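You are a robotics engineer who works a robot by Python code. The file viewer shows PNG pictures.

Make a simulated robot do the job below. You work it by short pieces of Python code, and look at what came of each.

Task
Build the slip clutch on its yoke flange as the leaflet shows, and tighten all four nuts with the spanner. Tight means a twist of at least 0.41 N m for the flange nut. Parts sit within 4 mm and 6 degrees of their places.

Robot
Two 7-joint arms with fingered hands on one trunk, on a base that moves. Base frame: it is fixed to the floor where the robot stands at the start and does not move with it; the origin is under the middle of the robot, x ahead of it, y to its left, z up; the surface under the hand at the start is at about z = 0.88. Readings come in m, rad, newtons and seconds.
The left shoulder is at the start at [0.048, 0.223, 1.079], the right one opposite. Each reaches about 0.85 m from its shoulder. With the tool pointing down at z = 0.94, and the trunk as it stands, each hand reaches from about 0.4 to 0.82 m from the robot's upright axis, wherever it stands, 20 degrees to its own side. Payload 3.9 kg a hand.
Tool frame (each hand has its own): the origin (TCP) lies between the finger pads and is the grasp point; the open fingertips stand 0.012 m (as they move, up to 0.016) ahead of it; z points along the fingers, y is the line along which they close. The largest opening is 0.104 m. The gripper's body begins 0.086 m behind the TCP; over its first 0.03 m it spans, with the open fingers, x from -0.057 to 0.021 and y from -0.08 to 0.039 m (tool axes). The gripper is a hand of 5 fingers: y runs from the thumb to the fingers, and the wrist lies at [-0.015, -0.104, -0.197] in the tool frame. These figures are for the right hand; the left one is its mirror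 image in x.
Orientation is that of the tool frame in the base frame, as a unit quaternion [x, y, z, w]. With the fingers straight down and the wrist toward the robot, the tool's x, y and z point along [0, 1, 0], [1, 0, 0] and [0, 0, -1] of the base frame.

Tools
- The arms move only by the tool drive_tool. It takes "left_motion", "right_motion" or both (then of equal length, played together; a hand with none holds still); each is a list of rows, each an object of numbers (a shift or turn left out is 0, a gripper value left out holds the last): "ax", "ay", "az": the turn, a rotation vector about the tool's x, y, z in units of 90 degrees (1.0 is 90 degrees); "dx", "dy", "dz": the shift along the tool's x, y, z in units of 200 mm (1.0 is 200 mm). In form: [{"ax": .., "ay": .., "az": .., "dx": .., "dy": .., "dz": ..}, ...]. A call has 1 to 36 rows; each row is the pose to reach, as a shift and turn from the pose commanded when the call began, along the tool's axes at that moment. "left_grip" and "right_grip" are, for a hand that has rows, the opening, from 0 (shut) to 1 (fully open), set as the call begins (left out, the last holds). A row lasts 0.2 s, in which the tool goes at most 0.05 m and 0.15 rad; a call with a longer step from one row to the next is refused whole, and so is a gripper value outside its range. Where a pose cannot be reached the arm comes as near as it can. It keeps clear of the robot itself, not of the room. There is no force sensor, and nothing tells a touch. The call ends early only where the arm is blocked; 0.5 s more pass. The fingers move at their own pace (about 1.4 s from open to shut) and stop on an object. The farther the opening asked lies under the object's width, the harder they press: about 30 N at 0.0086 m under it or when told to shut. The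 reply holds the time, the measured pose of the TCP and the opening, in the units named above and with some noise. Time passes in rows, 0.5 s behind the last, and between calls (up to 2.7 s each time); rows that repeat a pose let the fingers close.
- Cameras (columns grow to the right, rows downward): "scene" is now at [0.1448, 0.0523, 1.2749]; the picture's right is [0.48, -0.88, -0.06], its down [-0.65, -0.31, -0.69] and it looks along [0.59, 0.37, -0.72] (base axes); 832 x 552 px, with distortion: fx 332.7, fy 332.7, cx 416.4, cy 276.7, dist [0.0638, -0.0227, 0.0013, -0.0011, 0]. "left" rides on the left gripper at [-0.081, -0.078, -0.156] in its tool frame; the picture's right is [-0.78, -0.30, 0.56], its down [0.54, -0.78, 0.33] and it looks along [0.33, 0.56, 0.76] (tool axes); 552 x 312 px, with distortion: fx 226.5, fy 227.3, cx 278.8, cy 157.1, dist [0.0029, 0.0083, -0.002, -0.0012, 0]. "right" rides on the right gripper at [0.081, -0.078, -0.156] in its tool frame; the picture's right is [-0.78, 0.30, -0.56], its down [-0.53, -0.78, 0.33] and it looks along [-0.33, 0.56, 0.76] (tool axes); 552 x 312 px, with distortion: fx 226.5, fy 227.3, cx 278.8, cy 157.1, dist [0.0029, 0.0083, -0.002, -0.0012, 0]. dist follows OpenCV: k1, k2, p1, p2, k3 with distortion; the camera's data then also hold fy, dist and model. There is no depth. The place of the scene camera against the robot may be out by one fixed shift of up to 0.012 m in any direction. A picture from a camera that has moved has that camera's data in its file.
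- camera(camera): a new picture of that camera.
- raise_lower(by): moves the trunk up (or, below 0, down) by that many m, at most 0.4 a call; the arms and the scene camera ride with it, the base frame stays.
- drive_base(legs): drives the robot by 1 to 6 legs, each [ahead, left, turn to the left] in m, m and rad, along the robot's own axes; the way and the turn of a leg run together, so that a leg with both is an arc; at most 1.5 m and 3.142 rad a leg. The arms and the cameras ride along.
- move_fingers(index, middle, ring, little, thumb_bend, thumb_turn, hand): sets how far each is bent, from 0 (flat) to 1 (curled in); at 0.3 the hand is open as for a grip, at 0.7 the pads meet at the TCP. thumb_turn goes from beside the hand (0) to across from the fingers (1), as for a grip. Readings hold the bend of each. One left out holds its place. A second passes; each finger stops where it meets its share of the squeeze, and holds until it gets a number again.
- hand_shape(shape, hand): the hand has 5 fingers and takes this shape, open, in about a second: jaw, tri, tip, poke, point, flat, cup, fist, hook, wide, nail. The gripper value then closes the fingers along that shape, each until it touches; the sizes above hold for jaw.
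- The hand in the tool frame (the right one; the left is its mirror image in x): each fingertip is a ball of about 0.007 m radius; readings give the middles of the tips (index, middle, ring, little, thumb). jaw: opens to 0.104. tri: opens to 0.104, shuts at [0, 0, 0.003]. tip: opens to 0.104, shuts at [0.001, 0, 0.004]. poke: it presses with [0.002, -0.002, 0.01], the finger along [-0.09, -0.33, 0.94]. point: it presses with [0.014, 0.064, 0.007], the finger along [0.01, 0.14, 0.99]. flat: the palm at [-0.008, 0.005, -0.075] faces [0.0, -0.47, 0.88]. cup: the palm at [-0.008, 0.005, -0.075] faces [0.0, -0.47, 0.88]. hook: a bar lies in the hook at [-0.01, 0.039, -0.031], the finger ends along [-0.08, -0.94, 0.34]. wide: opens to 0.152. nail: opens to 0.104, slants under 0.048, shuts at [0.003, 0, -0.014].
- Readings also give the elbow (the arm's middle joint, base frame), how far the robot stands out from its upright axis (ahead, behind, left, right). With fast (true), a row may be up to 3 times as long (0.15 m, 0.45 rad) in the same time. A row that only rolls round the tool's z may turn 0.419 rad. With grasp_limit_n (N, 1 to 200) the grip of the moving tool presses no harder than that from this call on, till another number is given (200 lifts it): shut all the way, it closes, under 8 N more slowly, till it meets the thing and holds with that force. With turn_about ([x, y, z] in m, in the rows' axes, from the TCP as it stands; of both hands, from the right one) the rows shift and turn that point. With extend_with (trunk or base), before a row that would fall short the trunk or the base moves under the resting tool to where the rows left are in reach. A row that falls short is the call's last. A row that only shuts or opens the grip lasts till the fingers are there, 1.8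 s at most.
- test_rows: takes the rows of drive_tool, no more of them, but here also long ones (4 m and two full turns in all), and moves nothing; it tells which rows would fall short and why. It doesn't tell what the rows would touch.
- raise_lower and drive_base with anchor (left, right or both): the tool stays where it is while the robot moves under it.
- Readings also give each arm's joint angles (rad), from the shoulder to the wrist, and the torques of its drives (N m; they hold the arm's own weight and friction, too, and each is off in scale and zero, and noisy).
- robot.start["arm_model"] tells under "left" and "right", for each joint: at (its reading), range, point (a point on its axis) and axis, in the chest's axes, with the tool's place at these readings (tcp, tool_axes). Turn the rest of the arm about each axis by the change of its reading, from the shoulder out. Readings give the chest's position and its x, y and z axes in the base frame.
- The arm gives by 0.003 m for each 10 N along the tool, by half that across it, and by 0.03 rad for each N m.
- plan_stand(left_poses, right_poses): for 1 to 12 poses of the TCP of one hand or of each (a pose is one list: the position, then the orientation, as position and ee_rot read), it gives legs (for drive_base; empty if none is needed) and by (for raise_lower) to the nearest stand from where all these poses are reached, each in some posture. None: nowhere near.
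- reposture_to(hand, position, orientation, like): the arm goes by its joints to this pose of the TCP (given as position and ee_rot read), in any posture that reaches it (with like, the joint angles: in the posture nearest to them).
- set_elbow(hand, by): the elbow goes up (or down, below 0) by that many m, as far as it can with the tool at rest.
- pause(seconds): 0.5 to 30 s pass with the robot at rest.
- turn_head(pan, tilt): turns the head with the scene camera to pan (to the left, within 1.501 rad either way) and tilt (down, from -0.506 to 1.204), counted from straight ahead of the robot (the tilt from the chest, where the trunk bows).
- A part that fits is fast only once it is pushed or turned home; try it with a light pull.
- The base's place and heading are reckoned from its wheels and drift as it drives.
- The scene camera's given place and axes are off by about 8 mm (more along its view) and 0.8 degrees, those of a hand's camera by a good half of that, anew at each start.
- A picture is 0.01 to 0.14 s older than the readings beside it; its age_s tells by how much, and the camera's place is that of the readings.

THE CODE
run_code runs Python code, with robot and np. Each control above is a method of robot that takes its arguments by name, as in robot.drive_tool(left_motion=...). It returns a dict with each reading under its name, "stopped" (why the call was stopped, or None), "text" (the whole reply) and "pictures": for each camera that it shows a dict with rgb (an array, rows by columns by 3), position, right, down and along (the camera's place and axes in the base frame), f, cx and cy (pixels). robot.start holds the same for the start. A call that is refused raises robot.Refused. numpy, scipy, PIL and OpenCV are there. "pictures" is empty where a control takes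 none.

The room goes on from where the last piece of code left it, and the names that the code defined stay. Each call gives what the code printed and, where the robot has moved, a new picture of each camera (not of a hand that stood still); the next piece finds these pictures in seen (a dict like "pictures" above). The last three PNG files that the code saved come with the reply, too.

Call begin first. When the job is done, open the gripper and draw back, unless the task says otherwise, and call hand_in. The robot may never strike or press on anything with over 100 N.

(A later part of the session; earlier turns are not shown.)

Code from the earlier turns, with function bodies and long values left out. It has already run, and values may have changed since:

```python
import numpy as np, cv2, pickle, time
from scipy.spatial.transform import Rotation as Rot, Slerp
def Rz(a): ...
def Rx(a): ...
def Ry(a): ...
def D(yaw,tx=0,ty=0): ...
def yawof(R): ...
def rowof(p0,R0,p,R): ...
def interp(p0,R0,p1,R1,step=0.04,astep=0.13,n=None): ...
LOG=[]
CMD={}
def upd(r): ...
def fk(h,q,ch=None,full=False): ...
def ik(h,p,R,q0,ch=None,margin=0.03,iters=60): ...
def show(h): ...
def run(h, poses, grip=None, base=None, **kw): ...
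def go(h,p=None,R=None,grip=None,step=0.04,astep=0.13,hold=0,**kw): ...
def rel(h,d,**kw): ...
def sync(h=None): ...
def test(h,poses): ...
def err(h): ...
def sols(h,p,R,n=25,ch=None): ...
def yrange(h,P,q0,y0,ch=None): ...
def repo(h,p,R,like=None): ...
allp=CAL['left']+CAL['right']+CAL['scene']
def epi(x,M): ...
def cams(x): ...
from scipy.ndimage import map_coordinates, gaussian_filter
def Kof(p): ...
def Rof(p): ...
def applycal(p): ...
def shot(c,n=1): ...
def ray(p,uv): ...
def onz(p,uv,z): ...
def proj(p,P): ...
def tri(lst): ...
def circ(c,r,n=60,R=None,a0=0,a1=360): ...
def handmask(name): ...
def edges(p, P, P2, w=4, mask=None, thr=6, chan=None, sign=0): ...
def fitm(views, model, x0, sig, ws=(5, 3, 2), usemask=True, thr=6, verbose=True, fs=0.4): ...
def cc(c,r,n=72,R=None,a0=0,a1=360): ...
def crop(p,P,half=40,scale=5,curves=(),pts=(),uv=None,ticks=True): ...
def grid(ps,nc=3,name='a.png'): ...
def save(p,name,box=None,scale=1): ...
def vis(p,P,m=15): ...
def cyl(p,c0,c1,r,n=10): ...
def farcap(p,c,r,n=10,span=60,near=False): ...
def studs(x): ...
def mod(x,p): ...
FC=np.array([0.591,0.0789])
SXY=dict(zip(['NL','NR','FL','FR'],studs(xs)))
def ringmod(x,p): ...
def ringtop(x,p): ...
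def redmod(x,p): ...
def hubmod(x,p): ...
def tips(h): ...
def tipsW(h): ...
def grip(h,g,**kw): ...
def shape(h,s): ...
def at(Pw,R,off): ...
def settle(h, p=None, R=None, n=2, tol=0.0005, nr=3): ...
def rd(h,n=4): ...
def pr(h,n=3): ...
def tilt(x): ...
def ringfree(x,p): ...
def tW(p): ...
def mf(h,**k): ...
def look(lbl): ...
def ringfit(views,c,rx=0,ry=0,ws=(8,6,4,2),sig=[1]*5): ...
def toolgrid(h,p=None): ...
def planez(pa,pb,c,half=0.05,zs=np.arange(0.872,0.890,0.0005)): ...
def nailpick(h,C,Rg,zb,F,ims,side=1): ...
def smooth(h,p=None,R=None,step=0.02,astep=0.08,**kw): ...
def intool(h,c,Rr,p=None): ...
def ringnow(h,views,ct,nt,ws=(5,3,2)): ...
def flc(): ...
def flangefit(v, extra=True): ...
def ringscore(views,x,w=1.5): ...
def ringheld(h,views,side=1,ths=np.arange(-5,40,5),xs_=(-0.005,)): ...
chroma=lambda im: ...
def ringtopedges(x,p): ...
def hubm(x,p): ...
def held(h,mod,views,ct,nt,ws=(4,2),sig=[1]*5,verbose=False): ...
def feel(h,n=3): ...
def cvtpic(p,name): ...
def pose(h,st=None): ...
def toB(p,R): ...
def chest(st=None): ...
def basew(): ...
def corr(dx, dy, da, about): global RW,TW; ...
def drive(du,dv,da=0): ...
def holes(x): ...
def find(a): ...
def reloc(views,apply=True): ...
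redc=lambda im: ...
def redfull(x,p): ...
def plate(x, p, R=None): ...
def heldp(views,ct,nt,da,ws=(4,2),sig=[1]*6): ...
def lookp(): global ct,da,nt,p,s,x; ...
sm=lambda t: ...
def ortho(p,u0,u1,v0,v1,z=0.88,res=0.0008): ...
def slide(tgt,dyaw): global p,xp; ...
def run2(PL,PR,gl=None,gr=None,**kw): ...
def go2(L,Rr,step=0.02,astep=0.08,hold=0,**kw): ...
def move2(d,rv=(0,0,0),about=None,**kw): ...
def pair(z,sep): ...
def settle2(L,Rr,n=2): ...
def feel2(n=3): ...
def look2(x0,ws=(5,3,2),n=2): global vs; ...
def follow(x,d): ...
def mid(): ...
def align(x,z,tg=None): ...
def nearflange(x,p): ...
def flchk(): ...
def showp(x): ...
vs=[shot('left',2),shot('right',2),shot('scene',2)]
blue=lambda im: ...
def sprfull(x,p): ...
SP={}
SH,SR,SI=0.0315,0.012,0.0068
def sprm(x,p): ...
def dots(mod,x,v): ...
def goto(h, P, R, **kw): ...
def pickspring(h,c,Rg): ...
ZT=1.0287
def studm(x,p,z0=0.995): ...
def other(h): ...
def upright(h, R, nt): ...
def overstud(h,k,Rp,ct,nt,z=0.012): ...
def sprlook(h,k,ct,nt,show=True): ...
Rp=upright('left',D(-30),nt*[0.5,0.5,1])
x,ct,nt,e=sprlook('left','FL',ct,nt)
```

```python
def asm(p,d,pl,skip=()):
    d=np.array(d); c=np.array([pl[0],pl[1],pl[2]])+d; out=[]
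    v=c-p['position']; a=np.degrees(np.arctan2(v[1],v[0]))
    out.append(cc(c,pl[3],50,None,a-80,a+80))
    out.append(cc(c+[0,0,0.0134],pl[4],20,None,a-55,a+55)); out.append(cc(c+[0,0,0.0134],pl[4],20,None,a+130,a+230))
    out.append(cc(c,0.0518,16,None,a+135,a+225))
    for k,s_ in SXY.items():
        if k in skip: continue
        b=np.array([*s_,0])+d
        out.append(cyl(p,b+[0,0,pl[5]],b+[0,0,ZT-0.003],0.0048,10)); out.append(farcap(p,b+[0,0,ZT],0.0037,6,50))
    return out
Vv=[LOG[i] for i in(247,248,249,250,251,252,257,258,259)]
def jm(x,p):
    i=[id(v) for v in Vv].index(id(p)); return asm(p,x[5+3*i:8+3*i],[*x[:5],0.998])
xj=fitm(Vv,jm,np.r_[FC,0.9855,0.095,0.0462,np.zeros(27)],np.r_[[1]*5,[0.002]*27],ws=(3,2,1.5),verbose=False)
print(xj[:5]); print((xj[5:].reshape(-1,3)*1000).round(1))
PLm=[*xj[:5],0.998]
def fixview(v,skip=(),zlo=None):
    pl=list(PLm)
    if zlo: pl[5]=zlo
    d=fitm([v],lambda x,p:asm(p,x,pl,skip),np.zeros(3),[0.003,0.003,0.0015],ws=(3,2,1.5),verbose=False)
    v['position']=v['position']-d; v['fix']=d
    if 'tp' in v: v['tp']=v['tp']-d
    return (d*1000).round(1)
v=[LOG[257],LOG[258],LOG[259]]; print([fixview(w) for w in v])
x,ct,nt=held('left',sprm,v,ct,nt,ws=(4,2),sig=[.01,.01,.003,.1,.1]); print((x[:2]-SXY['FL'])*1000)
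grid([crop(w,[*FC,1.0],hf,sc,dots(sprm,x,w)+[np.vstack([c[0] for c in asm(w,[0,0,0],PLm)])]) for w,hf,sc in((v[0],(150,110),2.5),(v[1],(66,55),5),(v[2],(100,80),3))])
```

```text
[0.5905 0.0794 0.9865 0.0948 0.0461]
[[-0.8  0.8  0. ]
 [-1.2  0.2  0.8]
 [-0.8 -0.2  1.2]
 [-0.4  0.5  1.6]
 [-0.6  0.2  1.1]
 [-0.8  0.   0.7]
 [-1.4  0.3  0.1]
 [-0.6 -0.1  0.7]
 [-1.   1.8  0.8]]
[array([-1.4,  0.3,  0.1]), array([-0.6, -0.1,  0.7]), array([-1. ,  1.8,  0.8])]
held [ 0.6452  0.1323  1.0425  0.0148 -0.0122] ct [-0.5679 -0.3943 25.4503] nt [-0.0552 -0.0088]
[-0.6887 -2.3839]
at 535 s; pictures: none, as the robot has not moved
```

```python
def views3(h,k=None,n=2,zlo=None):
    v=[shot(h,n),shot('scene',n),shot(other(h),n)]
    v=[v[0]]+[w for w in v[1:] if vis(w,[*FC,1.0],30)]
    print('fix',[fixview(w,zlo=zlo) for w in v]); return v
def sprlook(h,k,ct,nt):
    v=views3(h); x,ct,nt=held(h,sprm,v,ct,nt,ws=(4,2),sig=[.01,.01,.003,.1,.1]); e=x[:2]-SXY[k]; print('off',(e*1000).round(1),'gap %.1f'%((x[2]-ZT)*1000)); return v,x,ct,nt,e
def putspring(h,k,ct,nt):
    for it in range(3):
        v,x,ct,nt,e=sprlook(h,k,ct,nt)
        if it>0 and np.linalg.norm(e)<0.0011: break
        rel(h,[-e[0],-e[1],ZT+0.004-x[2]],step=0.005)
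    ims=[crop(w,[*SXY[k],1.04],hf,sc,dots(sprm,x,w)+dots(studm,SXY[k],w)) for w,hf,sc in zip(v,(48,40,40),(4,4.8,4.8))]
    P0,T0=feel(h); zb=x[2]-P0[2]; rel(h,[-e[0]*0.7,-e[1]*0.7,0])
    for i in range(22):
        z=pose(h)[0][2]+zb
        rel(h,[0,0,-0.002 if (z>ZT-0.006 or z<0.992) else -0.005]); P,T=feel(h,2); dT=(T-T0)
        if dT[0]<-1.8 or P[2]+zb<0.9835: break
    z=P[2]+zb; print('stopped at',z,dT.round(1))
    if z<0.991:
        rel(h,[0,0,0.001]); grip(h,0.40,hold=2); rel(h,[0,0,0.06],step=0.015)
    v=[shot(h,1),shot('scene',1)]
    ims+=[crop(w,[*SXY[k],1.01],hf,sc) for w,hf,sc in zip(v,(48,40),(4,4.8))]; grid(ims,5)
    return z<0.991
putspring('left','FL',ct,nt)
```

```text
fix [array([-1.4,  0.3,  0.1]), array([-0.6, -0.2,  0.7]), array([-1. ,  1.8,  0.9])]
held [ 0.6453  0.1324  1.0424  0.0151 -0.0093] ct [-0.5032 -0.4102 25.632 ] nt [-0.054  -0.0061]
off [-0.7 -2.3] gap 13.7
fix [array([-2. ,  0.4,  0.3]), array([-0.6, -0.1,  0.6]), array([-1.1,  1.8,  1. ])]
held [ 0.6463  0.1348  1.0317  0.0088 -0.0134] ct [-0.7919  0.3166 25.3653] nt [-0.0502 -0.0101]
off [0.4 0.1] gap 3.0
stopped at 0.9857425470369352 [-3.4 -0.5 -1.4 -0.1  0.  -0.4 -0. ]
at 548 s; pictures: scene, left, a.png
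```

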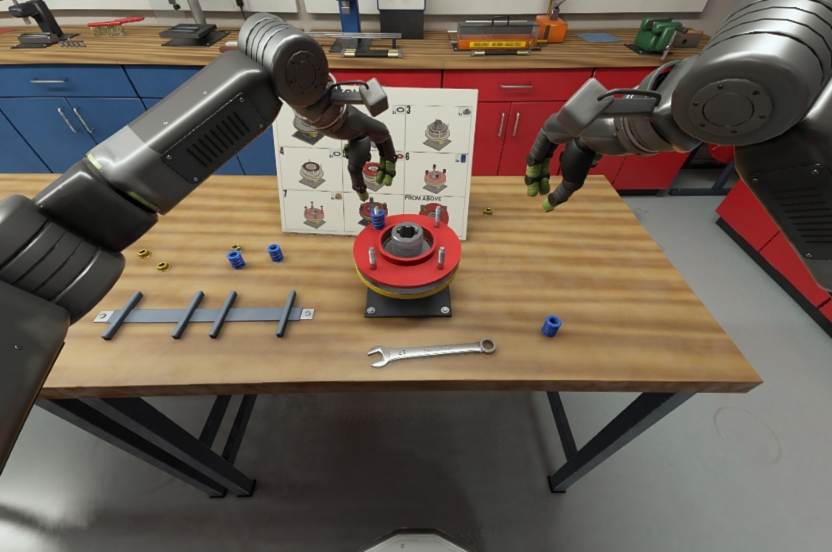

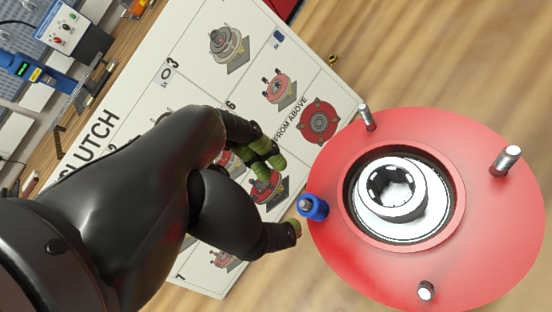

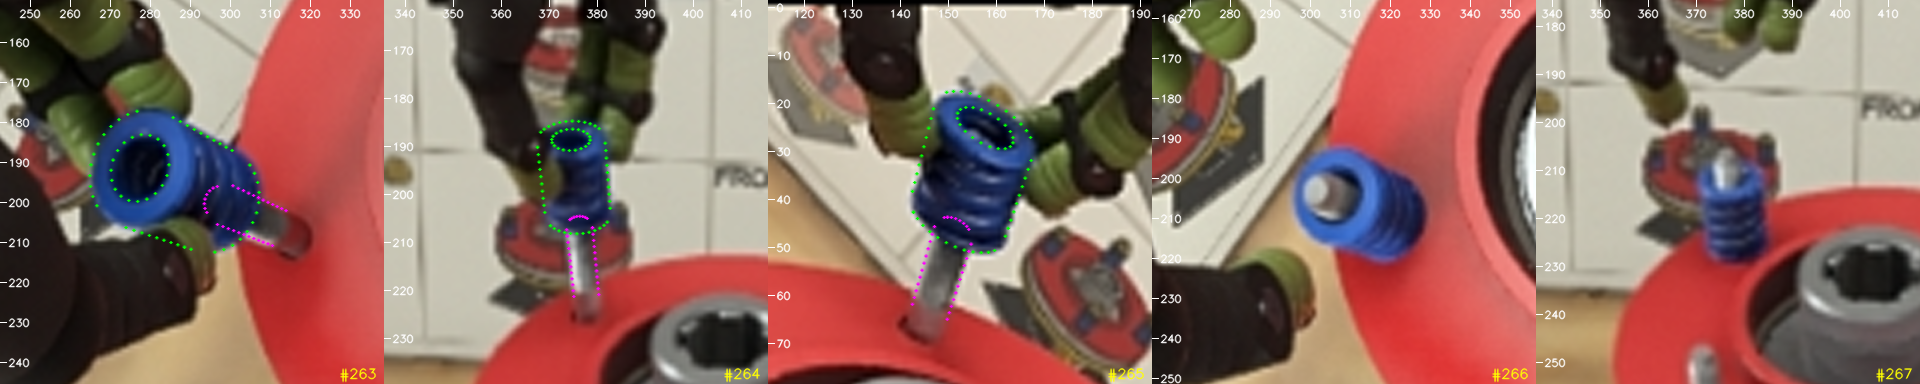

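```python
go('right',(0.52,-0.16,1.13),D(20,-10))
go('left',(0.62,0.30,1.09),D(-20))
x,ct,nt=pickspring('left',SP['s4'],D(-20))
if abs(ct[2]-0.026)<0.005 and np.abs(nt[:2]).max()<0.15:
    Rp=upright('left',D(-45),nt*[0.7,0.7,1]); overstud('left','NR',Rp,ct,nt); print(putspring('left','NR',ct,nt))
```

```text
fit [ 0.6684  0.3593  0.88   -0.     -0.    ] n 64 med 0.16 in 1.00
left p [0.6671 0.36   0.9071] yaw -19.8 z [ 0.0009 -0.0018] w 0.0142 tips [[-8.7, 14.0, 4.5], [8.4, 13.7, 4.6], [24.6, -6.7, -60.9], [0.6, -17.5, 2.8]] err [-0.3  1.6  1.3]
left p [0.6651 0.3598 0.9471] yaw -19.8 z [ 0.0009 -0.0018] w 0.0141 tips [[-8.7, 14.0, 4.5], [8.4, 13.7, 4.6], [24.8, -5.1, -65.6], [0.6, -17.5, 2.8]] err [-2.3  1.5  1.3]
held [ 0.6637  0.3621  0.9248  0.1021 -0.0393] ct [ 1.6717 -2.1741 22.2448] nt [-0.1105 -0.0009]
fix [array([-1.4,  1.7,  0.8]), array([-0.9, -0.1,  0.8]), array([ 0. ,  0.2, -0. ])]
held [ 0.5376  0.0229  1.0391  0.0275 -0.0076] ct [ 3.2379 -3.3024 25.585 ] nt [-0.1001  0.0159]
off [ 1.3 -0. ] gap 10.4
fix [array([ 3.2,  1.2, -1.5]), array([-0.8, -0.1,  0.7]), array([ 0.2,  0.2, -0. ])]
held [ 0.5317  0.0226  1.0364  0.0282 -0.0236] ct [ 4.2355 -2.4819 24.2801] nt [-0.1129  0.0068]
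off [-4.6 -0.3] gap 7.7
fix [array([ 0.3,  2.1, -0.7]), array([-0.9, -0.1,  0.8]), array([ 0.1,  0.1, -0. ])]
held [0.5397 0.0219 1.0285 0.0158 0.0212] ct [ 3.1564 -1.4849 26.9978] nt [-0.0715  0.028 ]
off [ 3.4 -1. ] gap -0.2
stopped at 0.9834270020905471 [-0.8  0.1 -0.3  0.5 -0.2  0.2 -0.1]
True
at 585 s; pictures: scene, right, left, a.png
```

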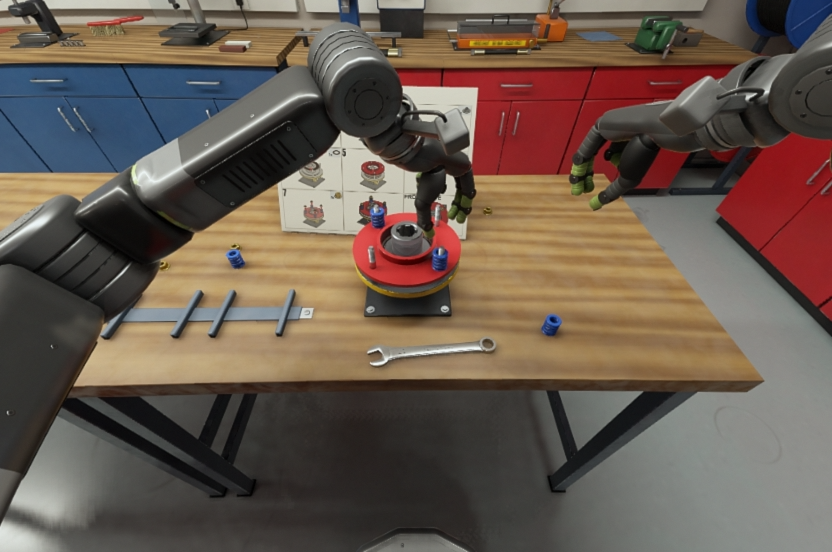

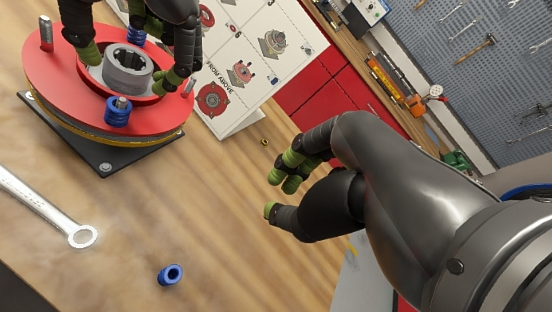

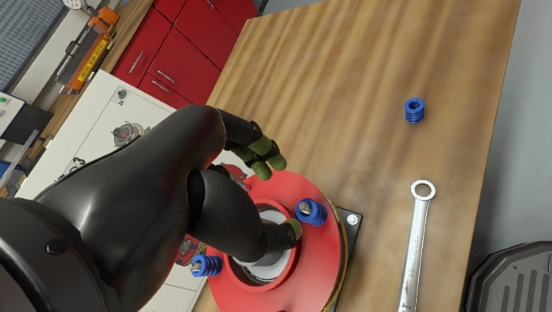

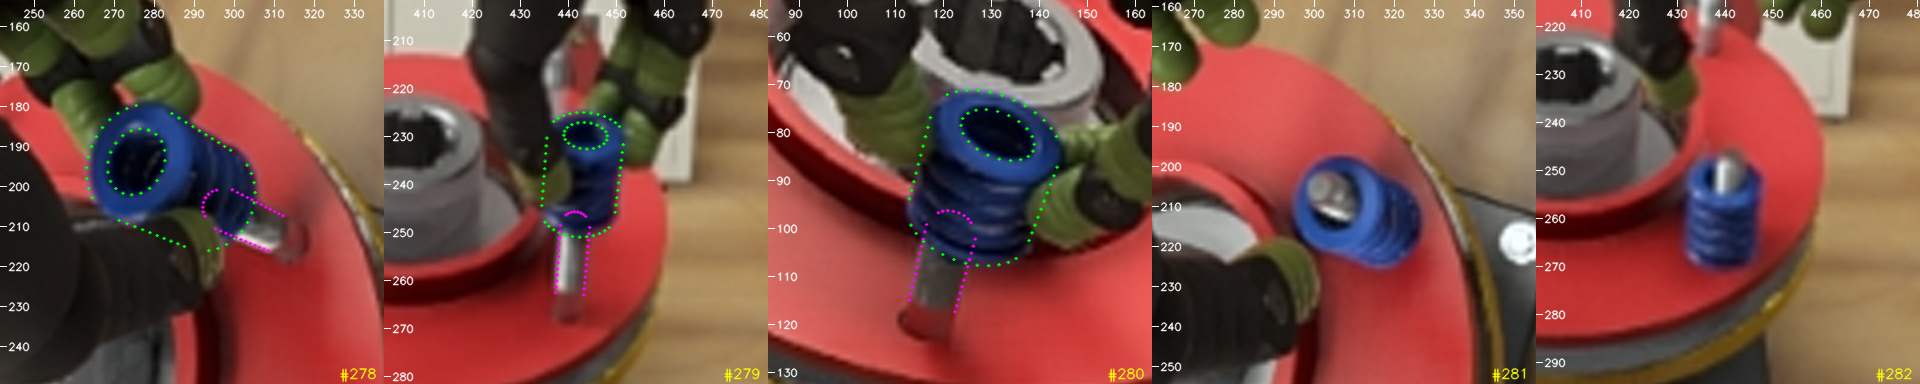

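```python
go('left',(0.56,0.15,1.10),D(-30)); go('left',(0.62,0.40,1.08),D(-15))
go('right',(0.50,-0.10,1.13),D(25,-10))
x,ct,nt=pickspring('left',SP['s3'],D(-15))
if abs(ct[2]-0.026)<0.005 and np.abs(nt[:2]).max()<0.15:
    Rp=upright('left',D(-5),nt*[0.7,0.7,1]); overstud('left','NL',Rp,ct,nt); print(putspring('left','NL',ct,nt))
```

```text
fit [ 0.6461  0.4315  0.88   -0.     -0.    ] n 64 med 0.16 in 0.95
left p [0.6451 0.4317 0.9065] yaw -15.1 z [-0.0047  0.0043] w 0.0167 tips [[-8.9, 14.7, 4.9], [8.6, 14.1, 3.7], [24.9, -6.9, -61.9], [-0.1, -18.9, 2.4]] err [-0.3  0.1  1. ]
left p [0.6442 0.4326 0.9453] yaw -15.1 z [-0.0047  0.0043] w 0.0164 tips [[-8.9, 14.7, 4.9], [8.6, 14.1, 3.7], [24.4, -4.1, -64.9], [0.4, -18.4, 4.0]] err [-1.2  1.  -0.2]
held [ 0.6448  0.4338  0.9204  0.0443 -0.009 ] ct [ 1.2282  0.409  24.8782] nt [-0.0422 -0.0028]
fix [array([-1.6, -0. , -0.9]), array([-1. ,  0. ,  1.1]), array([0.8, 1.2, 0.4])]
held [ 0.5364  0.1302  1.041   0.0094 -0.0289] ct [-0.6322  0.1407 25.7685] nt [-0.0418 -0.0267]
off [ 1.1 -3.4] gap 12.3
fix [array([-1.4,  1.5,  0.6]), array([-0.5, -0. ,  0.5]), array([0.7, 1. , 0.5])]
held [ 0.5353  0.1346  1.0304 -0.0089 -0.0218] ct [ 2.3958  0.9292 25.3172] nt [-0.023  -0.0212]
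off [0. 1.] gap 1.7
stopped at 0.9859978934217366 [-1.8 -0.2 -1.1  0.2  0.2 -0.  -0. ]
True
at 623 s; pictures: scene, right, left, a.png
```

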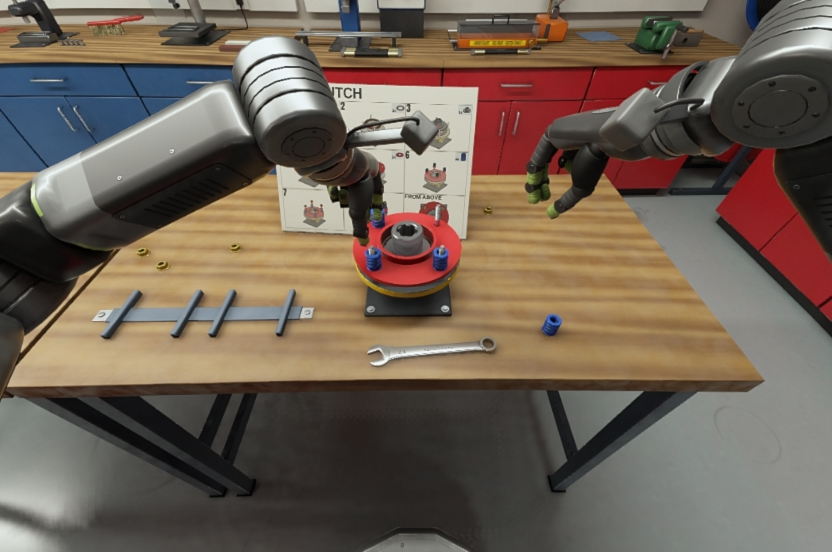

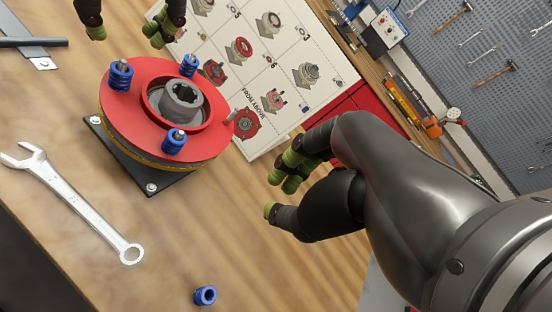

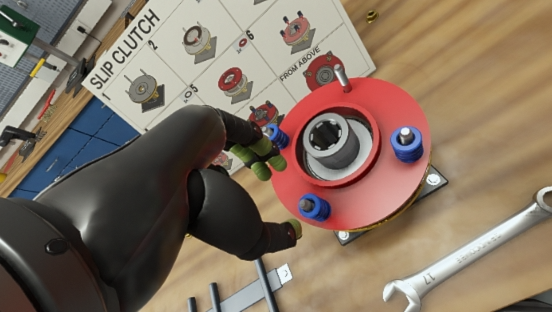

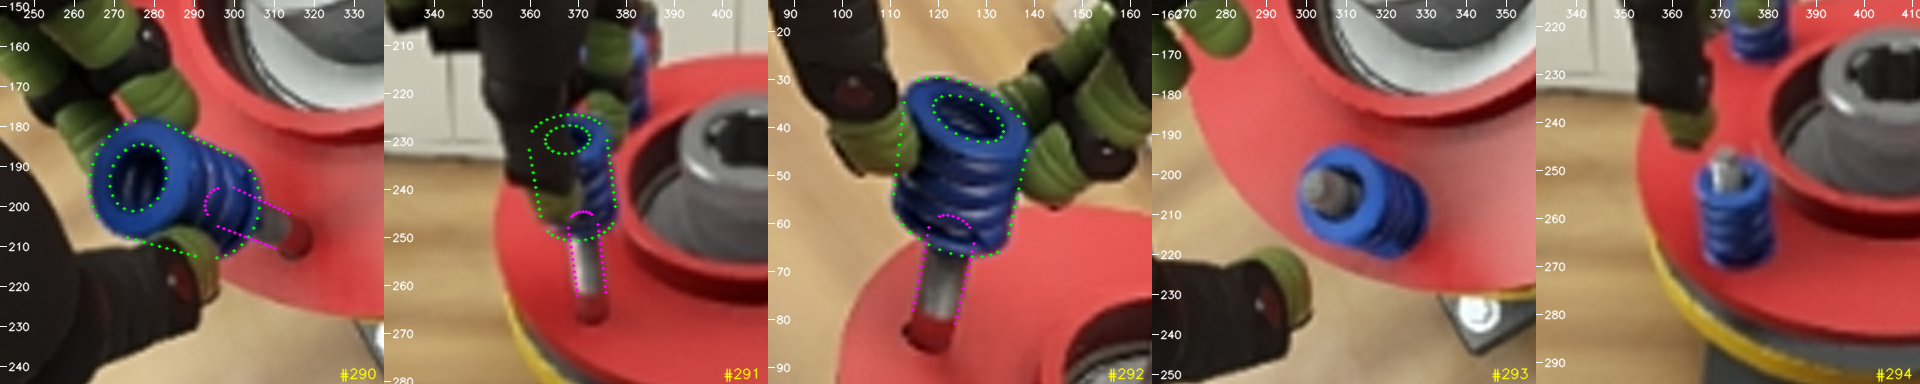

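```python
go('left',(0.52,0.27,1.13),D(-15,-10))
Vv=[v for v in allp if vis(v,[0.482,-0.173,0.895],20)]
x=fitm(Vv,sprm,[0.482,-0.174,0.88,0,0],[1,1,1e-5,1e-5,1e-5],ws=(5,3,2))
x,ct,nt=pickspring('right',x[:2],D(10))
if abs(ct[2]-0.026)<0.005 and np.abs(nt[:2]).max()<0.15:
    Rp=upright('right',D(30),nt*[0.7,0.7,1]); overstud('right','FR',Rp,ct,nt); print(putspring('right','FR',ct,nt))
```

```text
fit [ 0.4837 -0.1704  0.8818 -0.     -0.    ] n 691 med 0.29 in 0.87
fit [ 0.4831 -0.1712  0.88   -0.     -0.    ] n 63 med 0.18 in 0.89
right p [ 0.4818 -0.1708  0.905 ] yaw 9.7 z [ 0.0042 -0.0017] w 0.0163 tips [[8.7, 15.5, 4.3], [-8.7, 12.8, 3.7], [-24.9, -5.9, -64.0], [0.0, -16.8, 3.0]] err [ 3.  -0.2 -0.6]
right p [ 0.4814 -0.1706  0.9449] yaw 9.7 z [-0.0043 -0.0012] w 0.0157 tips [[8.7, 15.5, 4.3], [-8.1, 12.6, 3.5], [-25.3, -5.4, -67.0], [0.0, -16.8, 3.0]] err [ 2.7 -0.  -0.7]
held [ 0.4808 -0.1677  0.9218 -0.0422  0.0064] ct [ 2.9841  0.009  23.1311] nt [0.0401 0.009 ]
fix [array([-1.1, -0. ,  1.6]), array([-0.2, -0.2,  0.3]), array([-1.3,  0.6, -0.5])]
held [ 0.6479  0.0239  1.0402  0.0156 -0.0259] ct [ 2.1616  2.3311 21.5144] nt [ 0.0283 -0.0225]
off [ 0.9 -0.1] gap 11.5
fix [array([-0.9,  0.6,  0.3]), array([ 0.1, -0.1,  0.1]), array([-1.3,  0.5, -0.6])]
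held [ 0.647   0.023   1.0337  0.0123 -0.0218] ct [ 4.1364 -0.0011 21.3036] nt [ 0.0292 -0.0173]
off [-0. -1.] gap 5.0
stopped at 0.989399872855677 [-2.7  0.4 -1.2 -0.4 -0.  -0.3 -0.1]
True
at 657 s; pictures: scene, right, left, a.png
```

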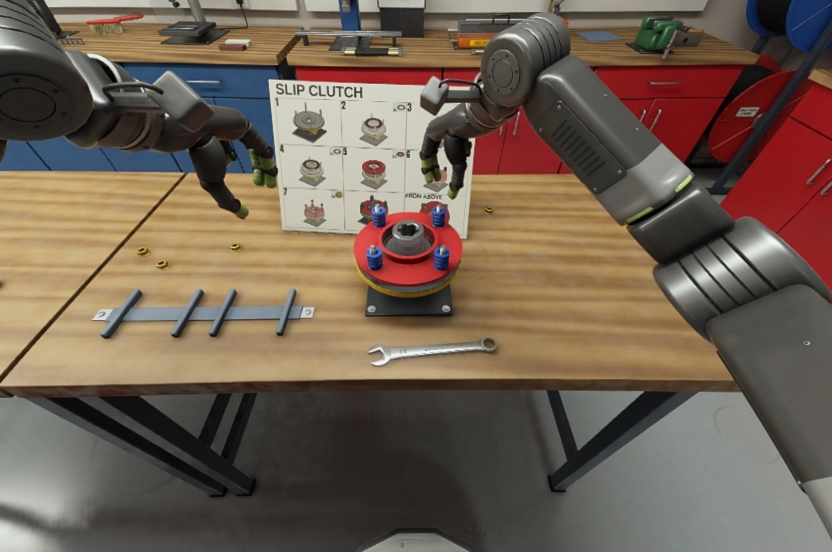

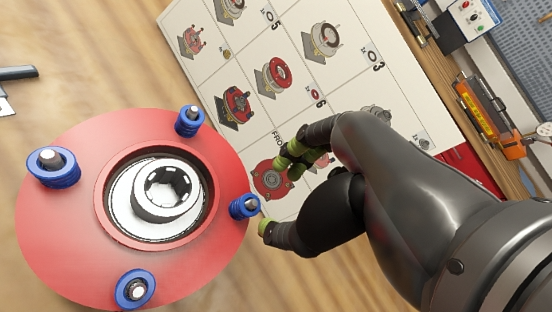

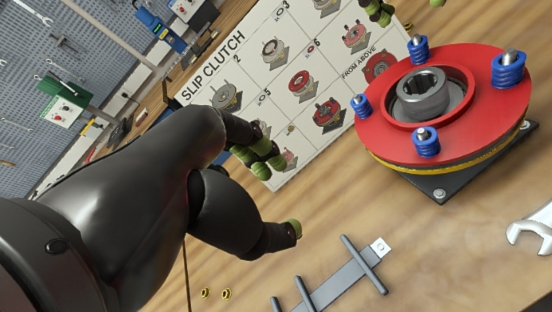

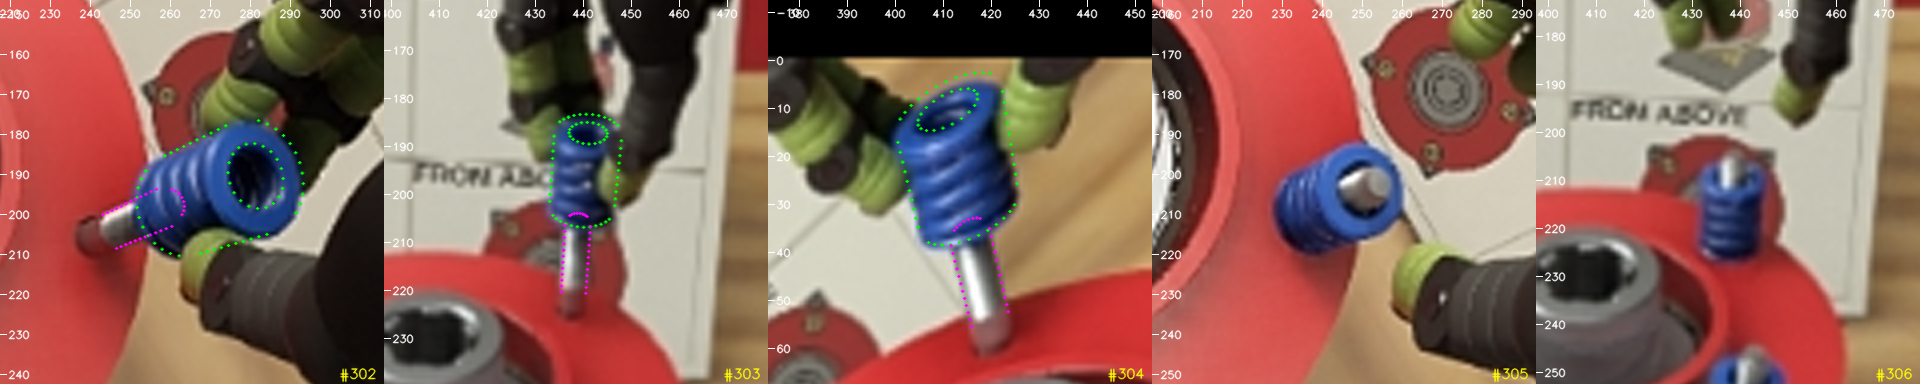

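```python
go('right',(0.50,-0.12,1.13),D(20,-10))
shape('left','nail'); grip('left',0.33)
N3=np.array([0.697,0.453,0.885]); NV=[]
for P,R in(((0.66,0.47,0.98),D(-20)),((0.69,0.47,0.91),D(-20)),((0.70,0.53,0.90),D(10)),((0.66,0.50,0.905),D(-50))):
    go('left',P,R); NV.append(shot('left',3))
grid([crop(v,N3,28,8) for v in NV],4)
```

```text
at 670 s; pictures: scene, right, left, a.png
```

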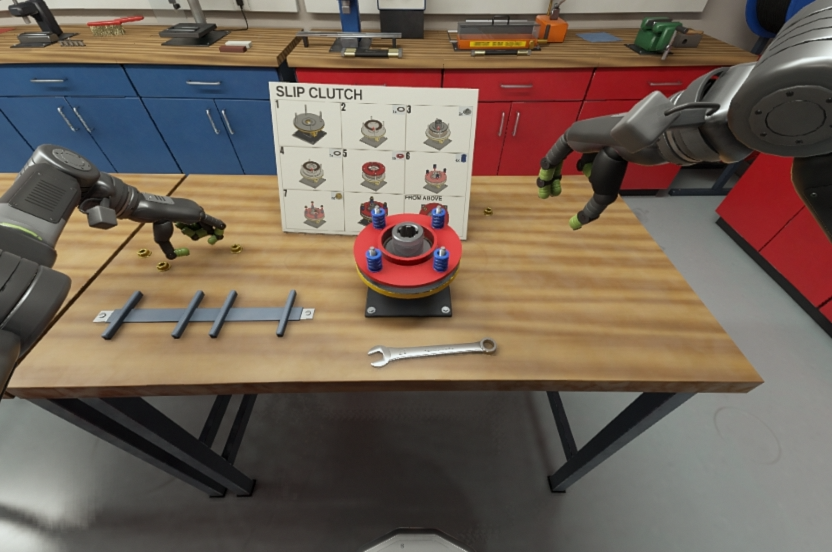

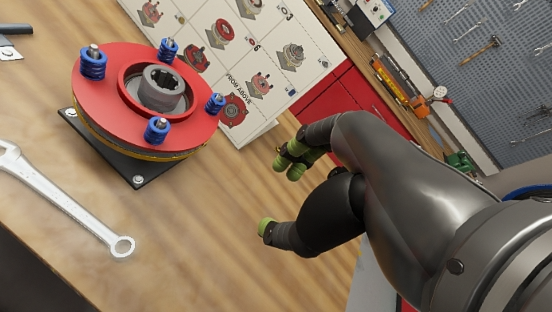

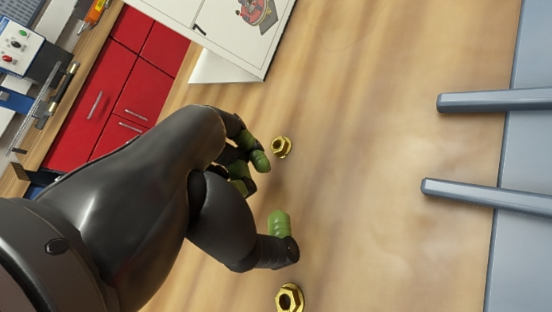

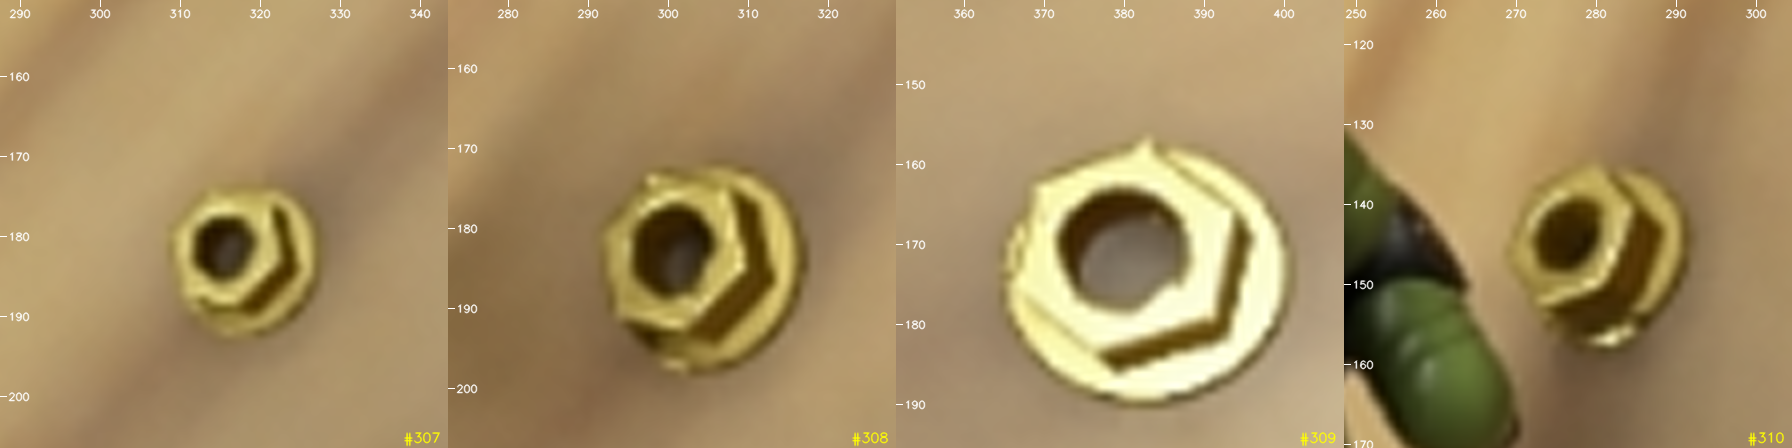

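```python
cs=np.array([onz(NV[2],uv,0.889) for uv in((383,157.5),(393.5,166),(391.5,179),(377,183.5),(367.5,176),(369,163))]); c=cs.mean(0); print(c,np.linalg.norm(cs-c,axis=1),np.degrees(np.arctan2((cs-c)[:,1],(cs-c)[:,0]))%60)
def hexe(c,R,af,ang,n=5,sel=None):
    P=[];P2=[]
    for k in range(6):
        a=np.radians(ang+60*k); nn=np.array([np.cos(a),np.sin(a),0]); t=np.array([-np.sin(a),np.cos(a),0])
        if sel is not None and not sel(R@nn): continue
        for s_ in np.linspace(-0.2,0.2,n)*af: P.append(c+R@(nn*af/2+t*s_)); P2.append(c+R@(nn*af/2+t*(s_+1e-4)))
    return np.array(P).reshape(-1,3),np.array(P2).reshape(-1,3)
NG=dict(H=0.009,af=0.017,rf=0.012,tf=0.002,rb=0.0051)
def nutm(x,p,g=None,ang0=None):
    g=g or NG; R=tilt(x[3:5]); c=x[:3]; n=R[:,2]; v=c-p['position']; a=np.degrees(np.arctan2(v[1],v[0]))
    return [hexe(c+n*g['H'],R,g['af'],x[5]*100),cc(c+n*g['H'],g['rb'],16,R),cc(c+n*g['tf']*0.5,g['rf'],20,R,a+80,a+280)]
a0=np.mean(np.degrees(np.arctan2((cs-c)[:,1],(cs-c)[:,0]))%60)+30
def jm(x,p):
    i=[id(v) for v in NV].index(id(p)); g=dict(H=x[4],af=x[5],rf=x[6],tf=x[7],rb=x[8]); cc_=np.array([x[0]+x[9+2*i],x[1]+x[10+2*i],x[2]])
    out=nutm(np.r_[cc_,0,0,x[3]],p,g); v=p['position']-cc_; 
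    a=np.radians(a0+60*np.arange(6)); k=np.argmax(np.cos(a)*v[0]+np.sin(a)*v[1]); P,P2=hexe(cc_+[0,0,g['tf']],np.eye(3),g['af'],x[3]*100); out.append((P[5*k:5*k+5],P2[5*k:5*k+5]))
    return out
xn=fitm(NV,jm,np.r_[c[:2],0.88,a0/100,0.009,0.017,0.012,0.002,0.0051,np.zeros(8)],np.r_[1,1,1e-5,[1]*6,[0.001]*8],ws=(2.5,1.5,1.2),usemask=False)
grid([crop(v,N3,28,8,dots(jm,xn,v)) for v in NV],4)
```

```text
[0.6937 0.4531 0.889 ] [0.0099 0.0092 0.0095 0.0094 0.0092 0.0097] [28.106  29.2106 29.6677 27.611  33.136  30.3892]
fit [ 0.6949  0.4546  0.88    0.5809  0.0067  0.0166  0.0117 -0.001   0.0055  0.0003  0.0008 -0.0007  0.0003 -0.0003 -0.0012  0.0008 -0.0002] n 274 med 0.14 in 0.95
at 670 s; pictures: a.png
```

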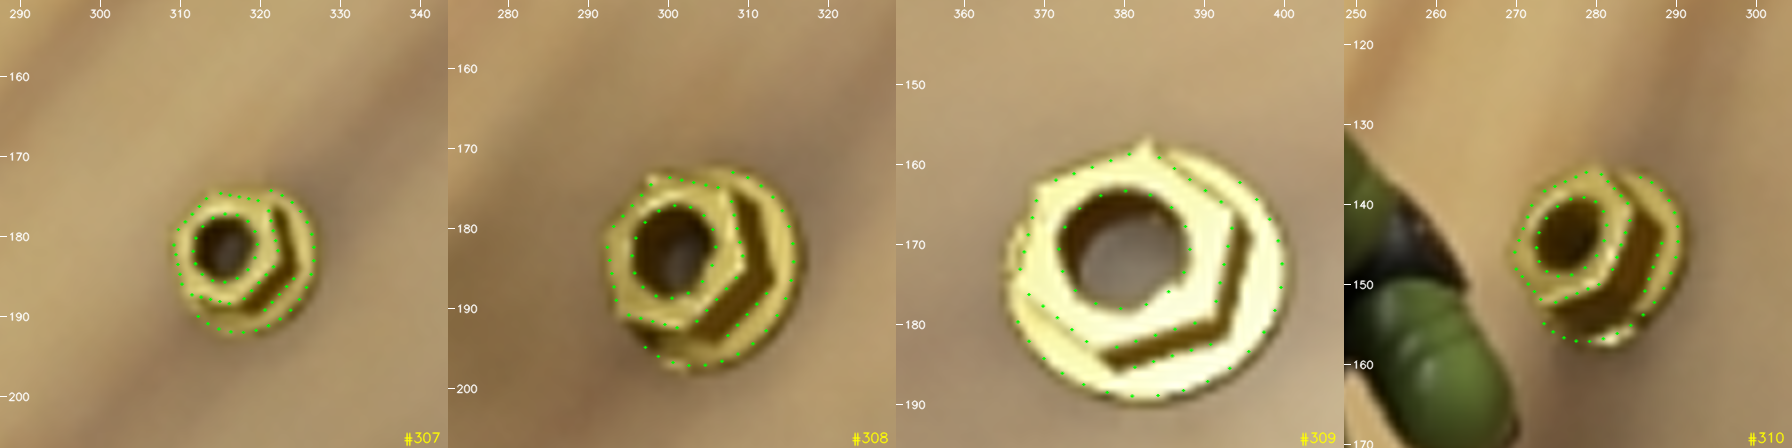

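```python
NG=dict(H=0.0095,af=0.0167,rf=0.0117,tf=0.0018,rb=0.0055)
def nutm(x,p):
    g=NG; R=tilt(x[3:5]); c=x[:3]; n=R[:,2]; v=c-p['position']; a=np.degrees(np.arctan2(v[1],v[0]))
    an=np.radians(x[5]*100+60*np.arange(6)); k=np.argmin(np.cos(an)*v[0]+np.sin(an)*v[1]); P,P2=hexe(c+n*g['tf'],R,g['af'],x[5]*100)
    return [hexe(c+n*g['H'],R,g['af'],x[5]*100),cc(c+n*g['H'],g['rb'],16,R),cc(c+n*g['tf'],g['rf'],20,R,a+80,a+280),(P[5*k:5*k+5],P2[5*k:5*k+5])]
def score(views,mod,x,w=1.2,usemask=False):
    n=0
    for v in views:
        for c in mod(x,v):
            e,nr,ok=edges(v,c[0],c[1],w,None,8); d=np.abs(((proj(v,c[0])-e)*nr).sum(1)); n+=(ok*np.exp(-(d/0.5)**2)).sum()
    return n
def goldblob(v,c,rad=22):
    uv=proj(v,c)[0]; im=v['rgb'].astype(float); y,x_=np.mgrid[:im.shape[0],:im.shape[1]]
    g=(im[...,1]-im[...,2])/(im.sum(-1)+40); g=gaussian_filter(np.abs(im[...,1]-gaussian_filter(im[...,1],4)),3)*((x_-uv[0])**2+(y-uv[1])**2<rad**2)
    m=g>0.6*g.max(); return onz(v,((x_*g)[m].sum()/g[m].sum(),(y*g)[m].sum()/g[m].sum()),c[2])
def nutfind(views,c,z=0.88,blob=True,d=0.0012):
    if blob: c=goldblob(views[0],np.array([c[0],c[1],z+0.006]))
    best=None
    for dx,dy in((0,0),(d,0),(-d,0),(0,d),(0,-d)):
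        for a in(0,0.2,0.4):
            x=fitm(views,nutm,[c[0]+dx,c[1]+dy,z,0,0,a],[.005,.005,1e-5,1e-5,1e-5,1],ws=(2.5,1.5),usemask=False,verbose=False); sc=score(views,nutm,x)
            if best is None or sc>best[0]: best=(sc,x)
    x=best[1]; x[5]=((x[5]*100+30)%60-30)/100; print('nut',x,'score %.0f'%best[0]); return x
def nearang(a,ref): return ref+((a-ref+30)%60-30)
def touchdown(h,step=0.001,n=12,thr=1.0):
    P0,T0=feel(h)
    for i in range(n):
        rel(h,[0,0,-step]); P,T=feel(h,2)
        if T[0]-T0[0]<-thr: break
    print('touch z %.4f cmd %.4f'%(P[2],CMD[h][0][2]),(T-T0).round(1)[:4]); return P
def picknut(h,c,yref,lift=True,zoff=0.0):
    sx=-1 if h=='left' else 1
    grip(h,0.33,grasp_limit_n=5)
    go(h,(c[0],c[1],0.96),D(yref)); go(h,(c[0]-0.005,c[1]-sx*0.02,0.905),D(yref),step=0.02)
    v=shot(h,3); x=nutfind([v],c); ims=[crop(v,x[:3],25,6,dots(nutm,x,v))]
    Rg=D(nearang(x[5]*100,yref))
    T=rd(h,2)[0]; off=(T[0]+T[4])/2*[1,1,0]; off[0]=sx*0.002
    Pg=at([*x[:2],0.884],Rg,off); goto(h,Pg,Rg,step=0.008); settle(h,Pg,Rg,n=1)
    v=shot(h,3); x=nutfind([v],x,blob=False); ims+=[crop(v,x[:3],37,4,dots(nutm,x,v),pts=tW(v)[[0,4]])]
    Pg=at([*x[:2],0.8765],Rg,off); goto(h,Pg,Rg,step=0.004); touchdown(h); 
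    if zoff: rel(h,[0,0,zoff])
    pr(h,1); grip(h,0.0,grasp_limit_n=5,hold=3); pr(h,1); v=shot(h,2); ims+=[crop(v,x[:3],37,4)]
    if lift:
        rel(h,[0,0,0.032],step=0.008); pr(h,1); v=shot(h,3); ims+=[crop(v,x[:3]+[0,0,0.03],37,4)]
        s=shot('scene',3); ims+=[crop(s,x[:3]+[0,0,0.03],25,6)]
    grid(ims,5); return x
xn=picknut('left',N3,-5)
```

```text
nut [ 0.6942  0.4544  0.88   -0.      0.     -0.0181] score 51
nut [ 0.6939  0.4555  0.88   -0.      0.     -0.0245] score 58
touch z 0.8729 cmd 0.8709 [-1.7 -0.7 -0.6  0.5]
left p [0.6943 0.4591 0.8729] yaw 0.6 z [0.0032 0.0024] w 0.0348 tips [[-1.6, 24.1, -13.9], [8.6, -3.8, -48.1], [25.3, -7.0, -54.8], [-1.0, -26.5, -15.7]] err [1.7 3.7 2. ]
left p [0.6941 0.4587 0.8727] yaw 0.6 z [ 0.0028 -0.0004] w 0.0185 tips [[-2.5, 14.5, -13.7], [8.3, -4.1, -48.7], [24.5, -6.6, -57.1], [-2.6, -17.5, -14.4]] err [1.4 3.3 1.8]
left p [0.6946 0.4591 0.9033] yaw 0.6 z [0.0016 0.0012] w 0.0168 tips [[-2.9, 15.9, -12.9], [8.9, -3.4, -57.0], [24.6, -5.5, -63.3], [-2.1, -16.6, -14.7]] err [2.  3.7 0.4]
at 682 s; pictures: scene, left, a.png
```

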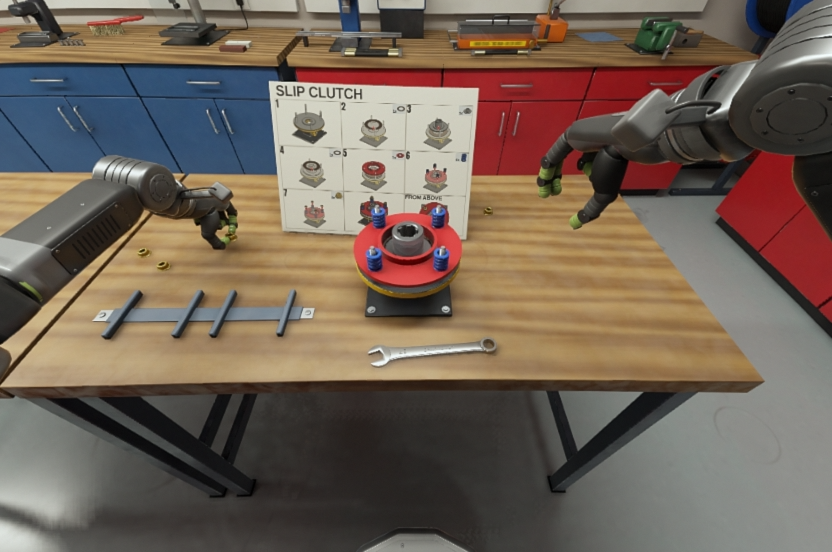

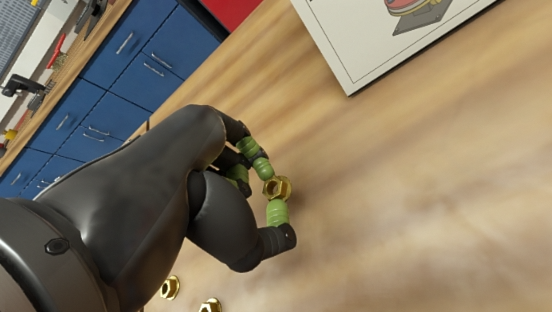

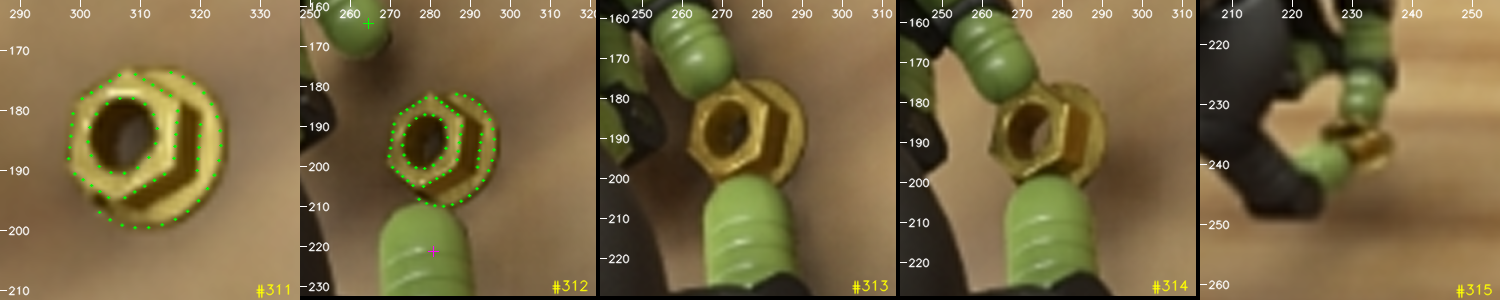

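```python
def nutheld(h,views,ct,nt,da,multi=True,sig=(.004,.004,.002,.2,.2,1)):
    P,R=views[0]['tp'],views[0]['tR']; best=None; y=yawof(R)
    starts=[(0,0,0,0)]+([(dx,dy,0,0) for dx,dy in((1.5,0),(-1.5,0),(0,1.5),(0,-1.5))]+[(0,0,a,b) for a,b in((.15,0),(-.15,0),(0,.15),(0,-.15))] if multi else [])
    for dx,dy,a,b in starts:
        n=R@(nt+[a,b,0]); c=P+R@(ct+np.array([dx,dy,0])/1000)
        x=fitm(views,nutm,[*c,-n[1],n[0],(y+da)/100],sig,ws=(2.5,1.5,1.2),usemask=False,verbose=False); sc=score(views,nutm,x)
        if best is None or sc>best[0]: best=(sc,x)
    x=best[1]; ct,nt=intool(h,x[:3],tilt(x[3:5]),views[0]); da=x[5]*100-y
    print('nut',x,'ct',(ct*1000).round(1),'nt',nt[:2].round(3),'da %.1f sc %.0f'%(da,best[0])); return x,ct,nt,da
ct=np.array([-0.0035,-0.001,-0.0070]); nt=np.array([0,0,-1.]); da=-3
x0,*_=nutheld('left',[LOG[313]],ct,nt,da)
x,ct,nt,da=nutheld('left',[LOG[314],LOG[315]],ct,nt,da)
ims=[crop(LOG[313],x0[:3],25,6,dots(nutm,x0,LOG[313])),crop(LOG[314],x[:3],25,6,dots(nutm,x,LOG[314]))]
smooth('left',(0.62,0.36,1.06),step=0.03)
Rp=D(30); print(test('left',[(at([*SXY['NL'],1.045],Rp,ct),Rp)]).split('\n')[0])
Rp=D(0)
smooth('left',at([*SXY['NL'],1.06],Rp,ct),Rp,step=0.03); goto('left',at([*SXY['NL'],1.042],Rp,ct),Rp,step=0.01)
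go('right',(0.50,-0.05,1.08),D(45,-25)); show('right')
v=views3('left',n=3,zlo=1.019); x,ct,nt,da=nutheld('left',v,ct,nt,da)
ims+=[crop(w,[*SXY['NL'],1.04],hf,sc,dots(nutm,x,w)) for w,hf,sc in zip(v,(25,19,25),(6,8,6))]; grid(ims,5)
```

```text
nut [ 0.6943  0.4534  0.881   0.0073  0.015  -0.0169] ct [-5.3  0.2 -8.3] nt [-0.008  0.018] da -2.3 sc 53
nut [ 0.6915  0.4524  0.9115 -0.0377  0.1831 -0.0818] ct [-6.6 -3.1 -8.3] nt [0.037 0.184] da -8.7 sc 68
every row is in reach
right p [ 0.5013 -0.0526  1.0803] yaw 44.8 z [ 0.3012  0.3001 -0.9051] w 0.0418 q [ 0.92  0.84 -0.62  2.15  1.13 -1.07  0.24] elb [ 0.231 -0.399  1.057]
fix [array([-2.3,  1. ,  0.9]), array([ 0.4, -0.3,  0. ]), array([0.4, 1.1, 1. ])]
nut [ 0.5389  0.1349  1.0409  0.0189 -0.0085 -0.0217] ct [-4.  -3.  -7.5] nt [-0.019 -0.009] da -4.5 sc 98
at 690 s; pictures: scene, right, left, a.png
```

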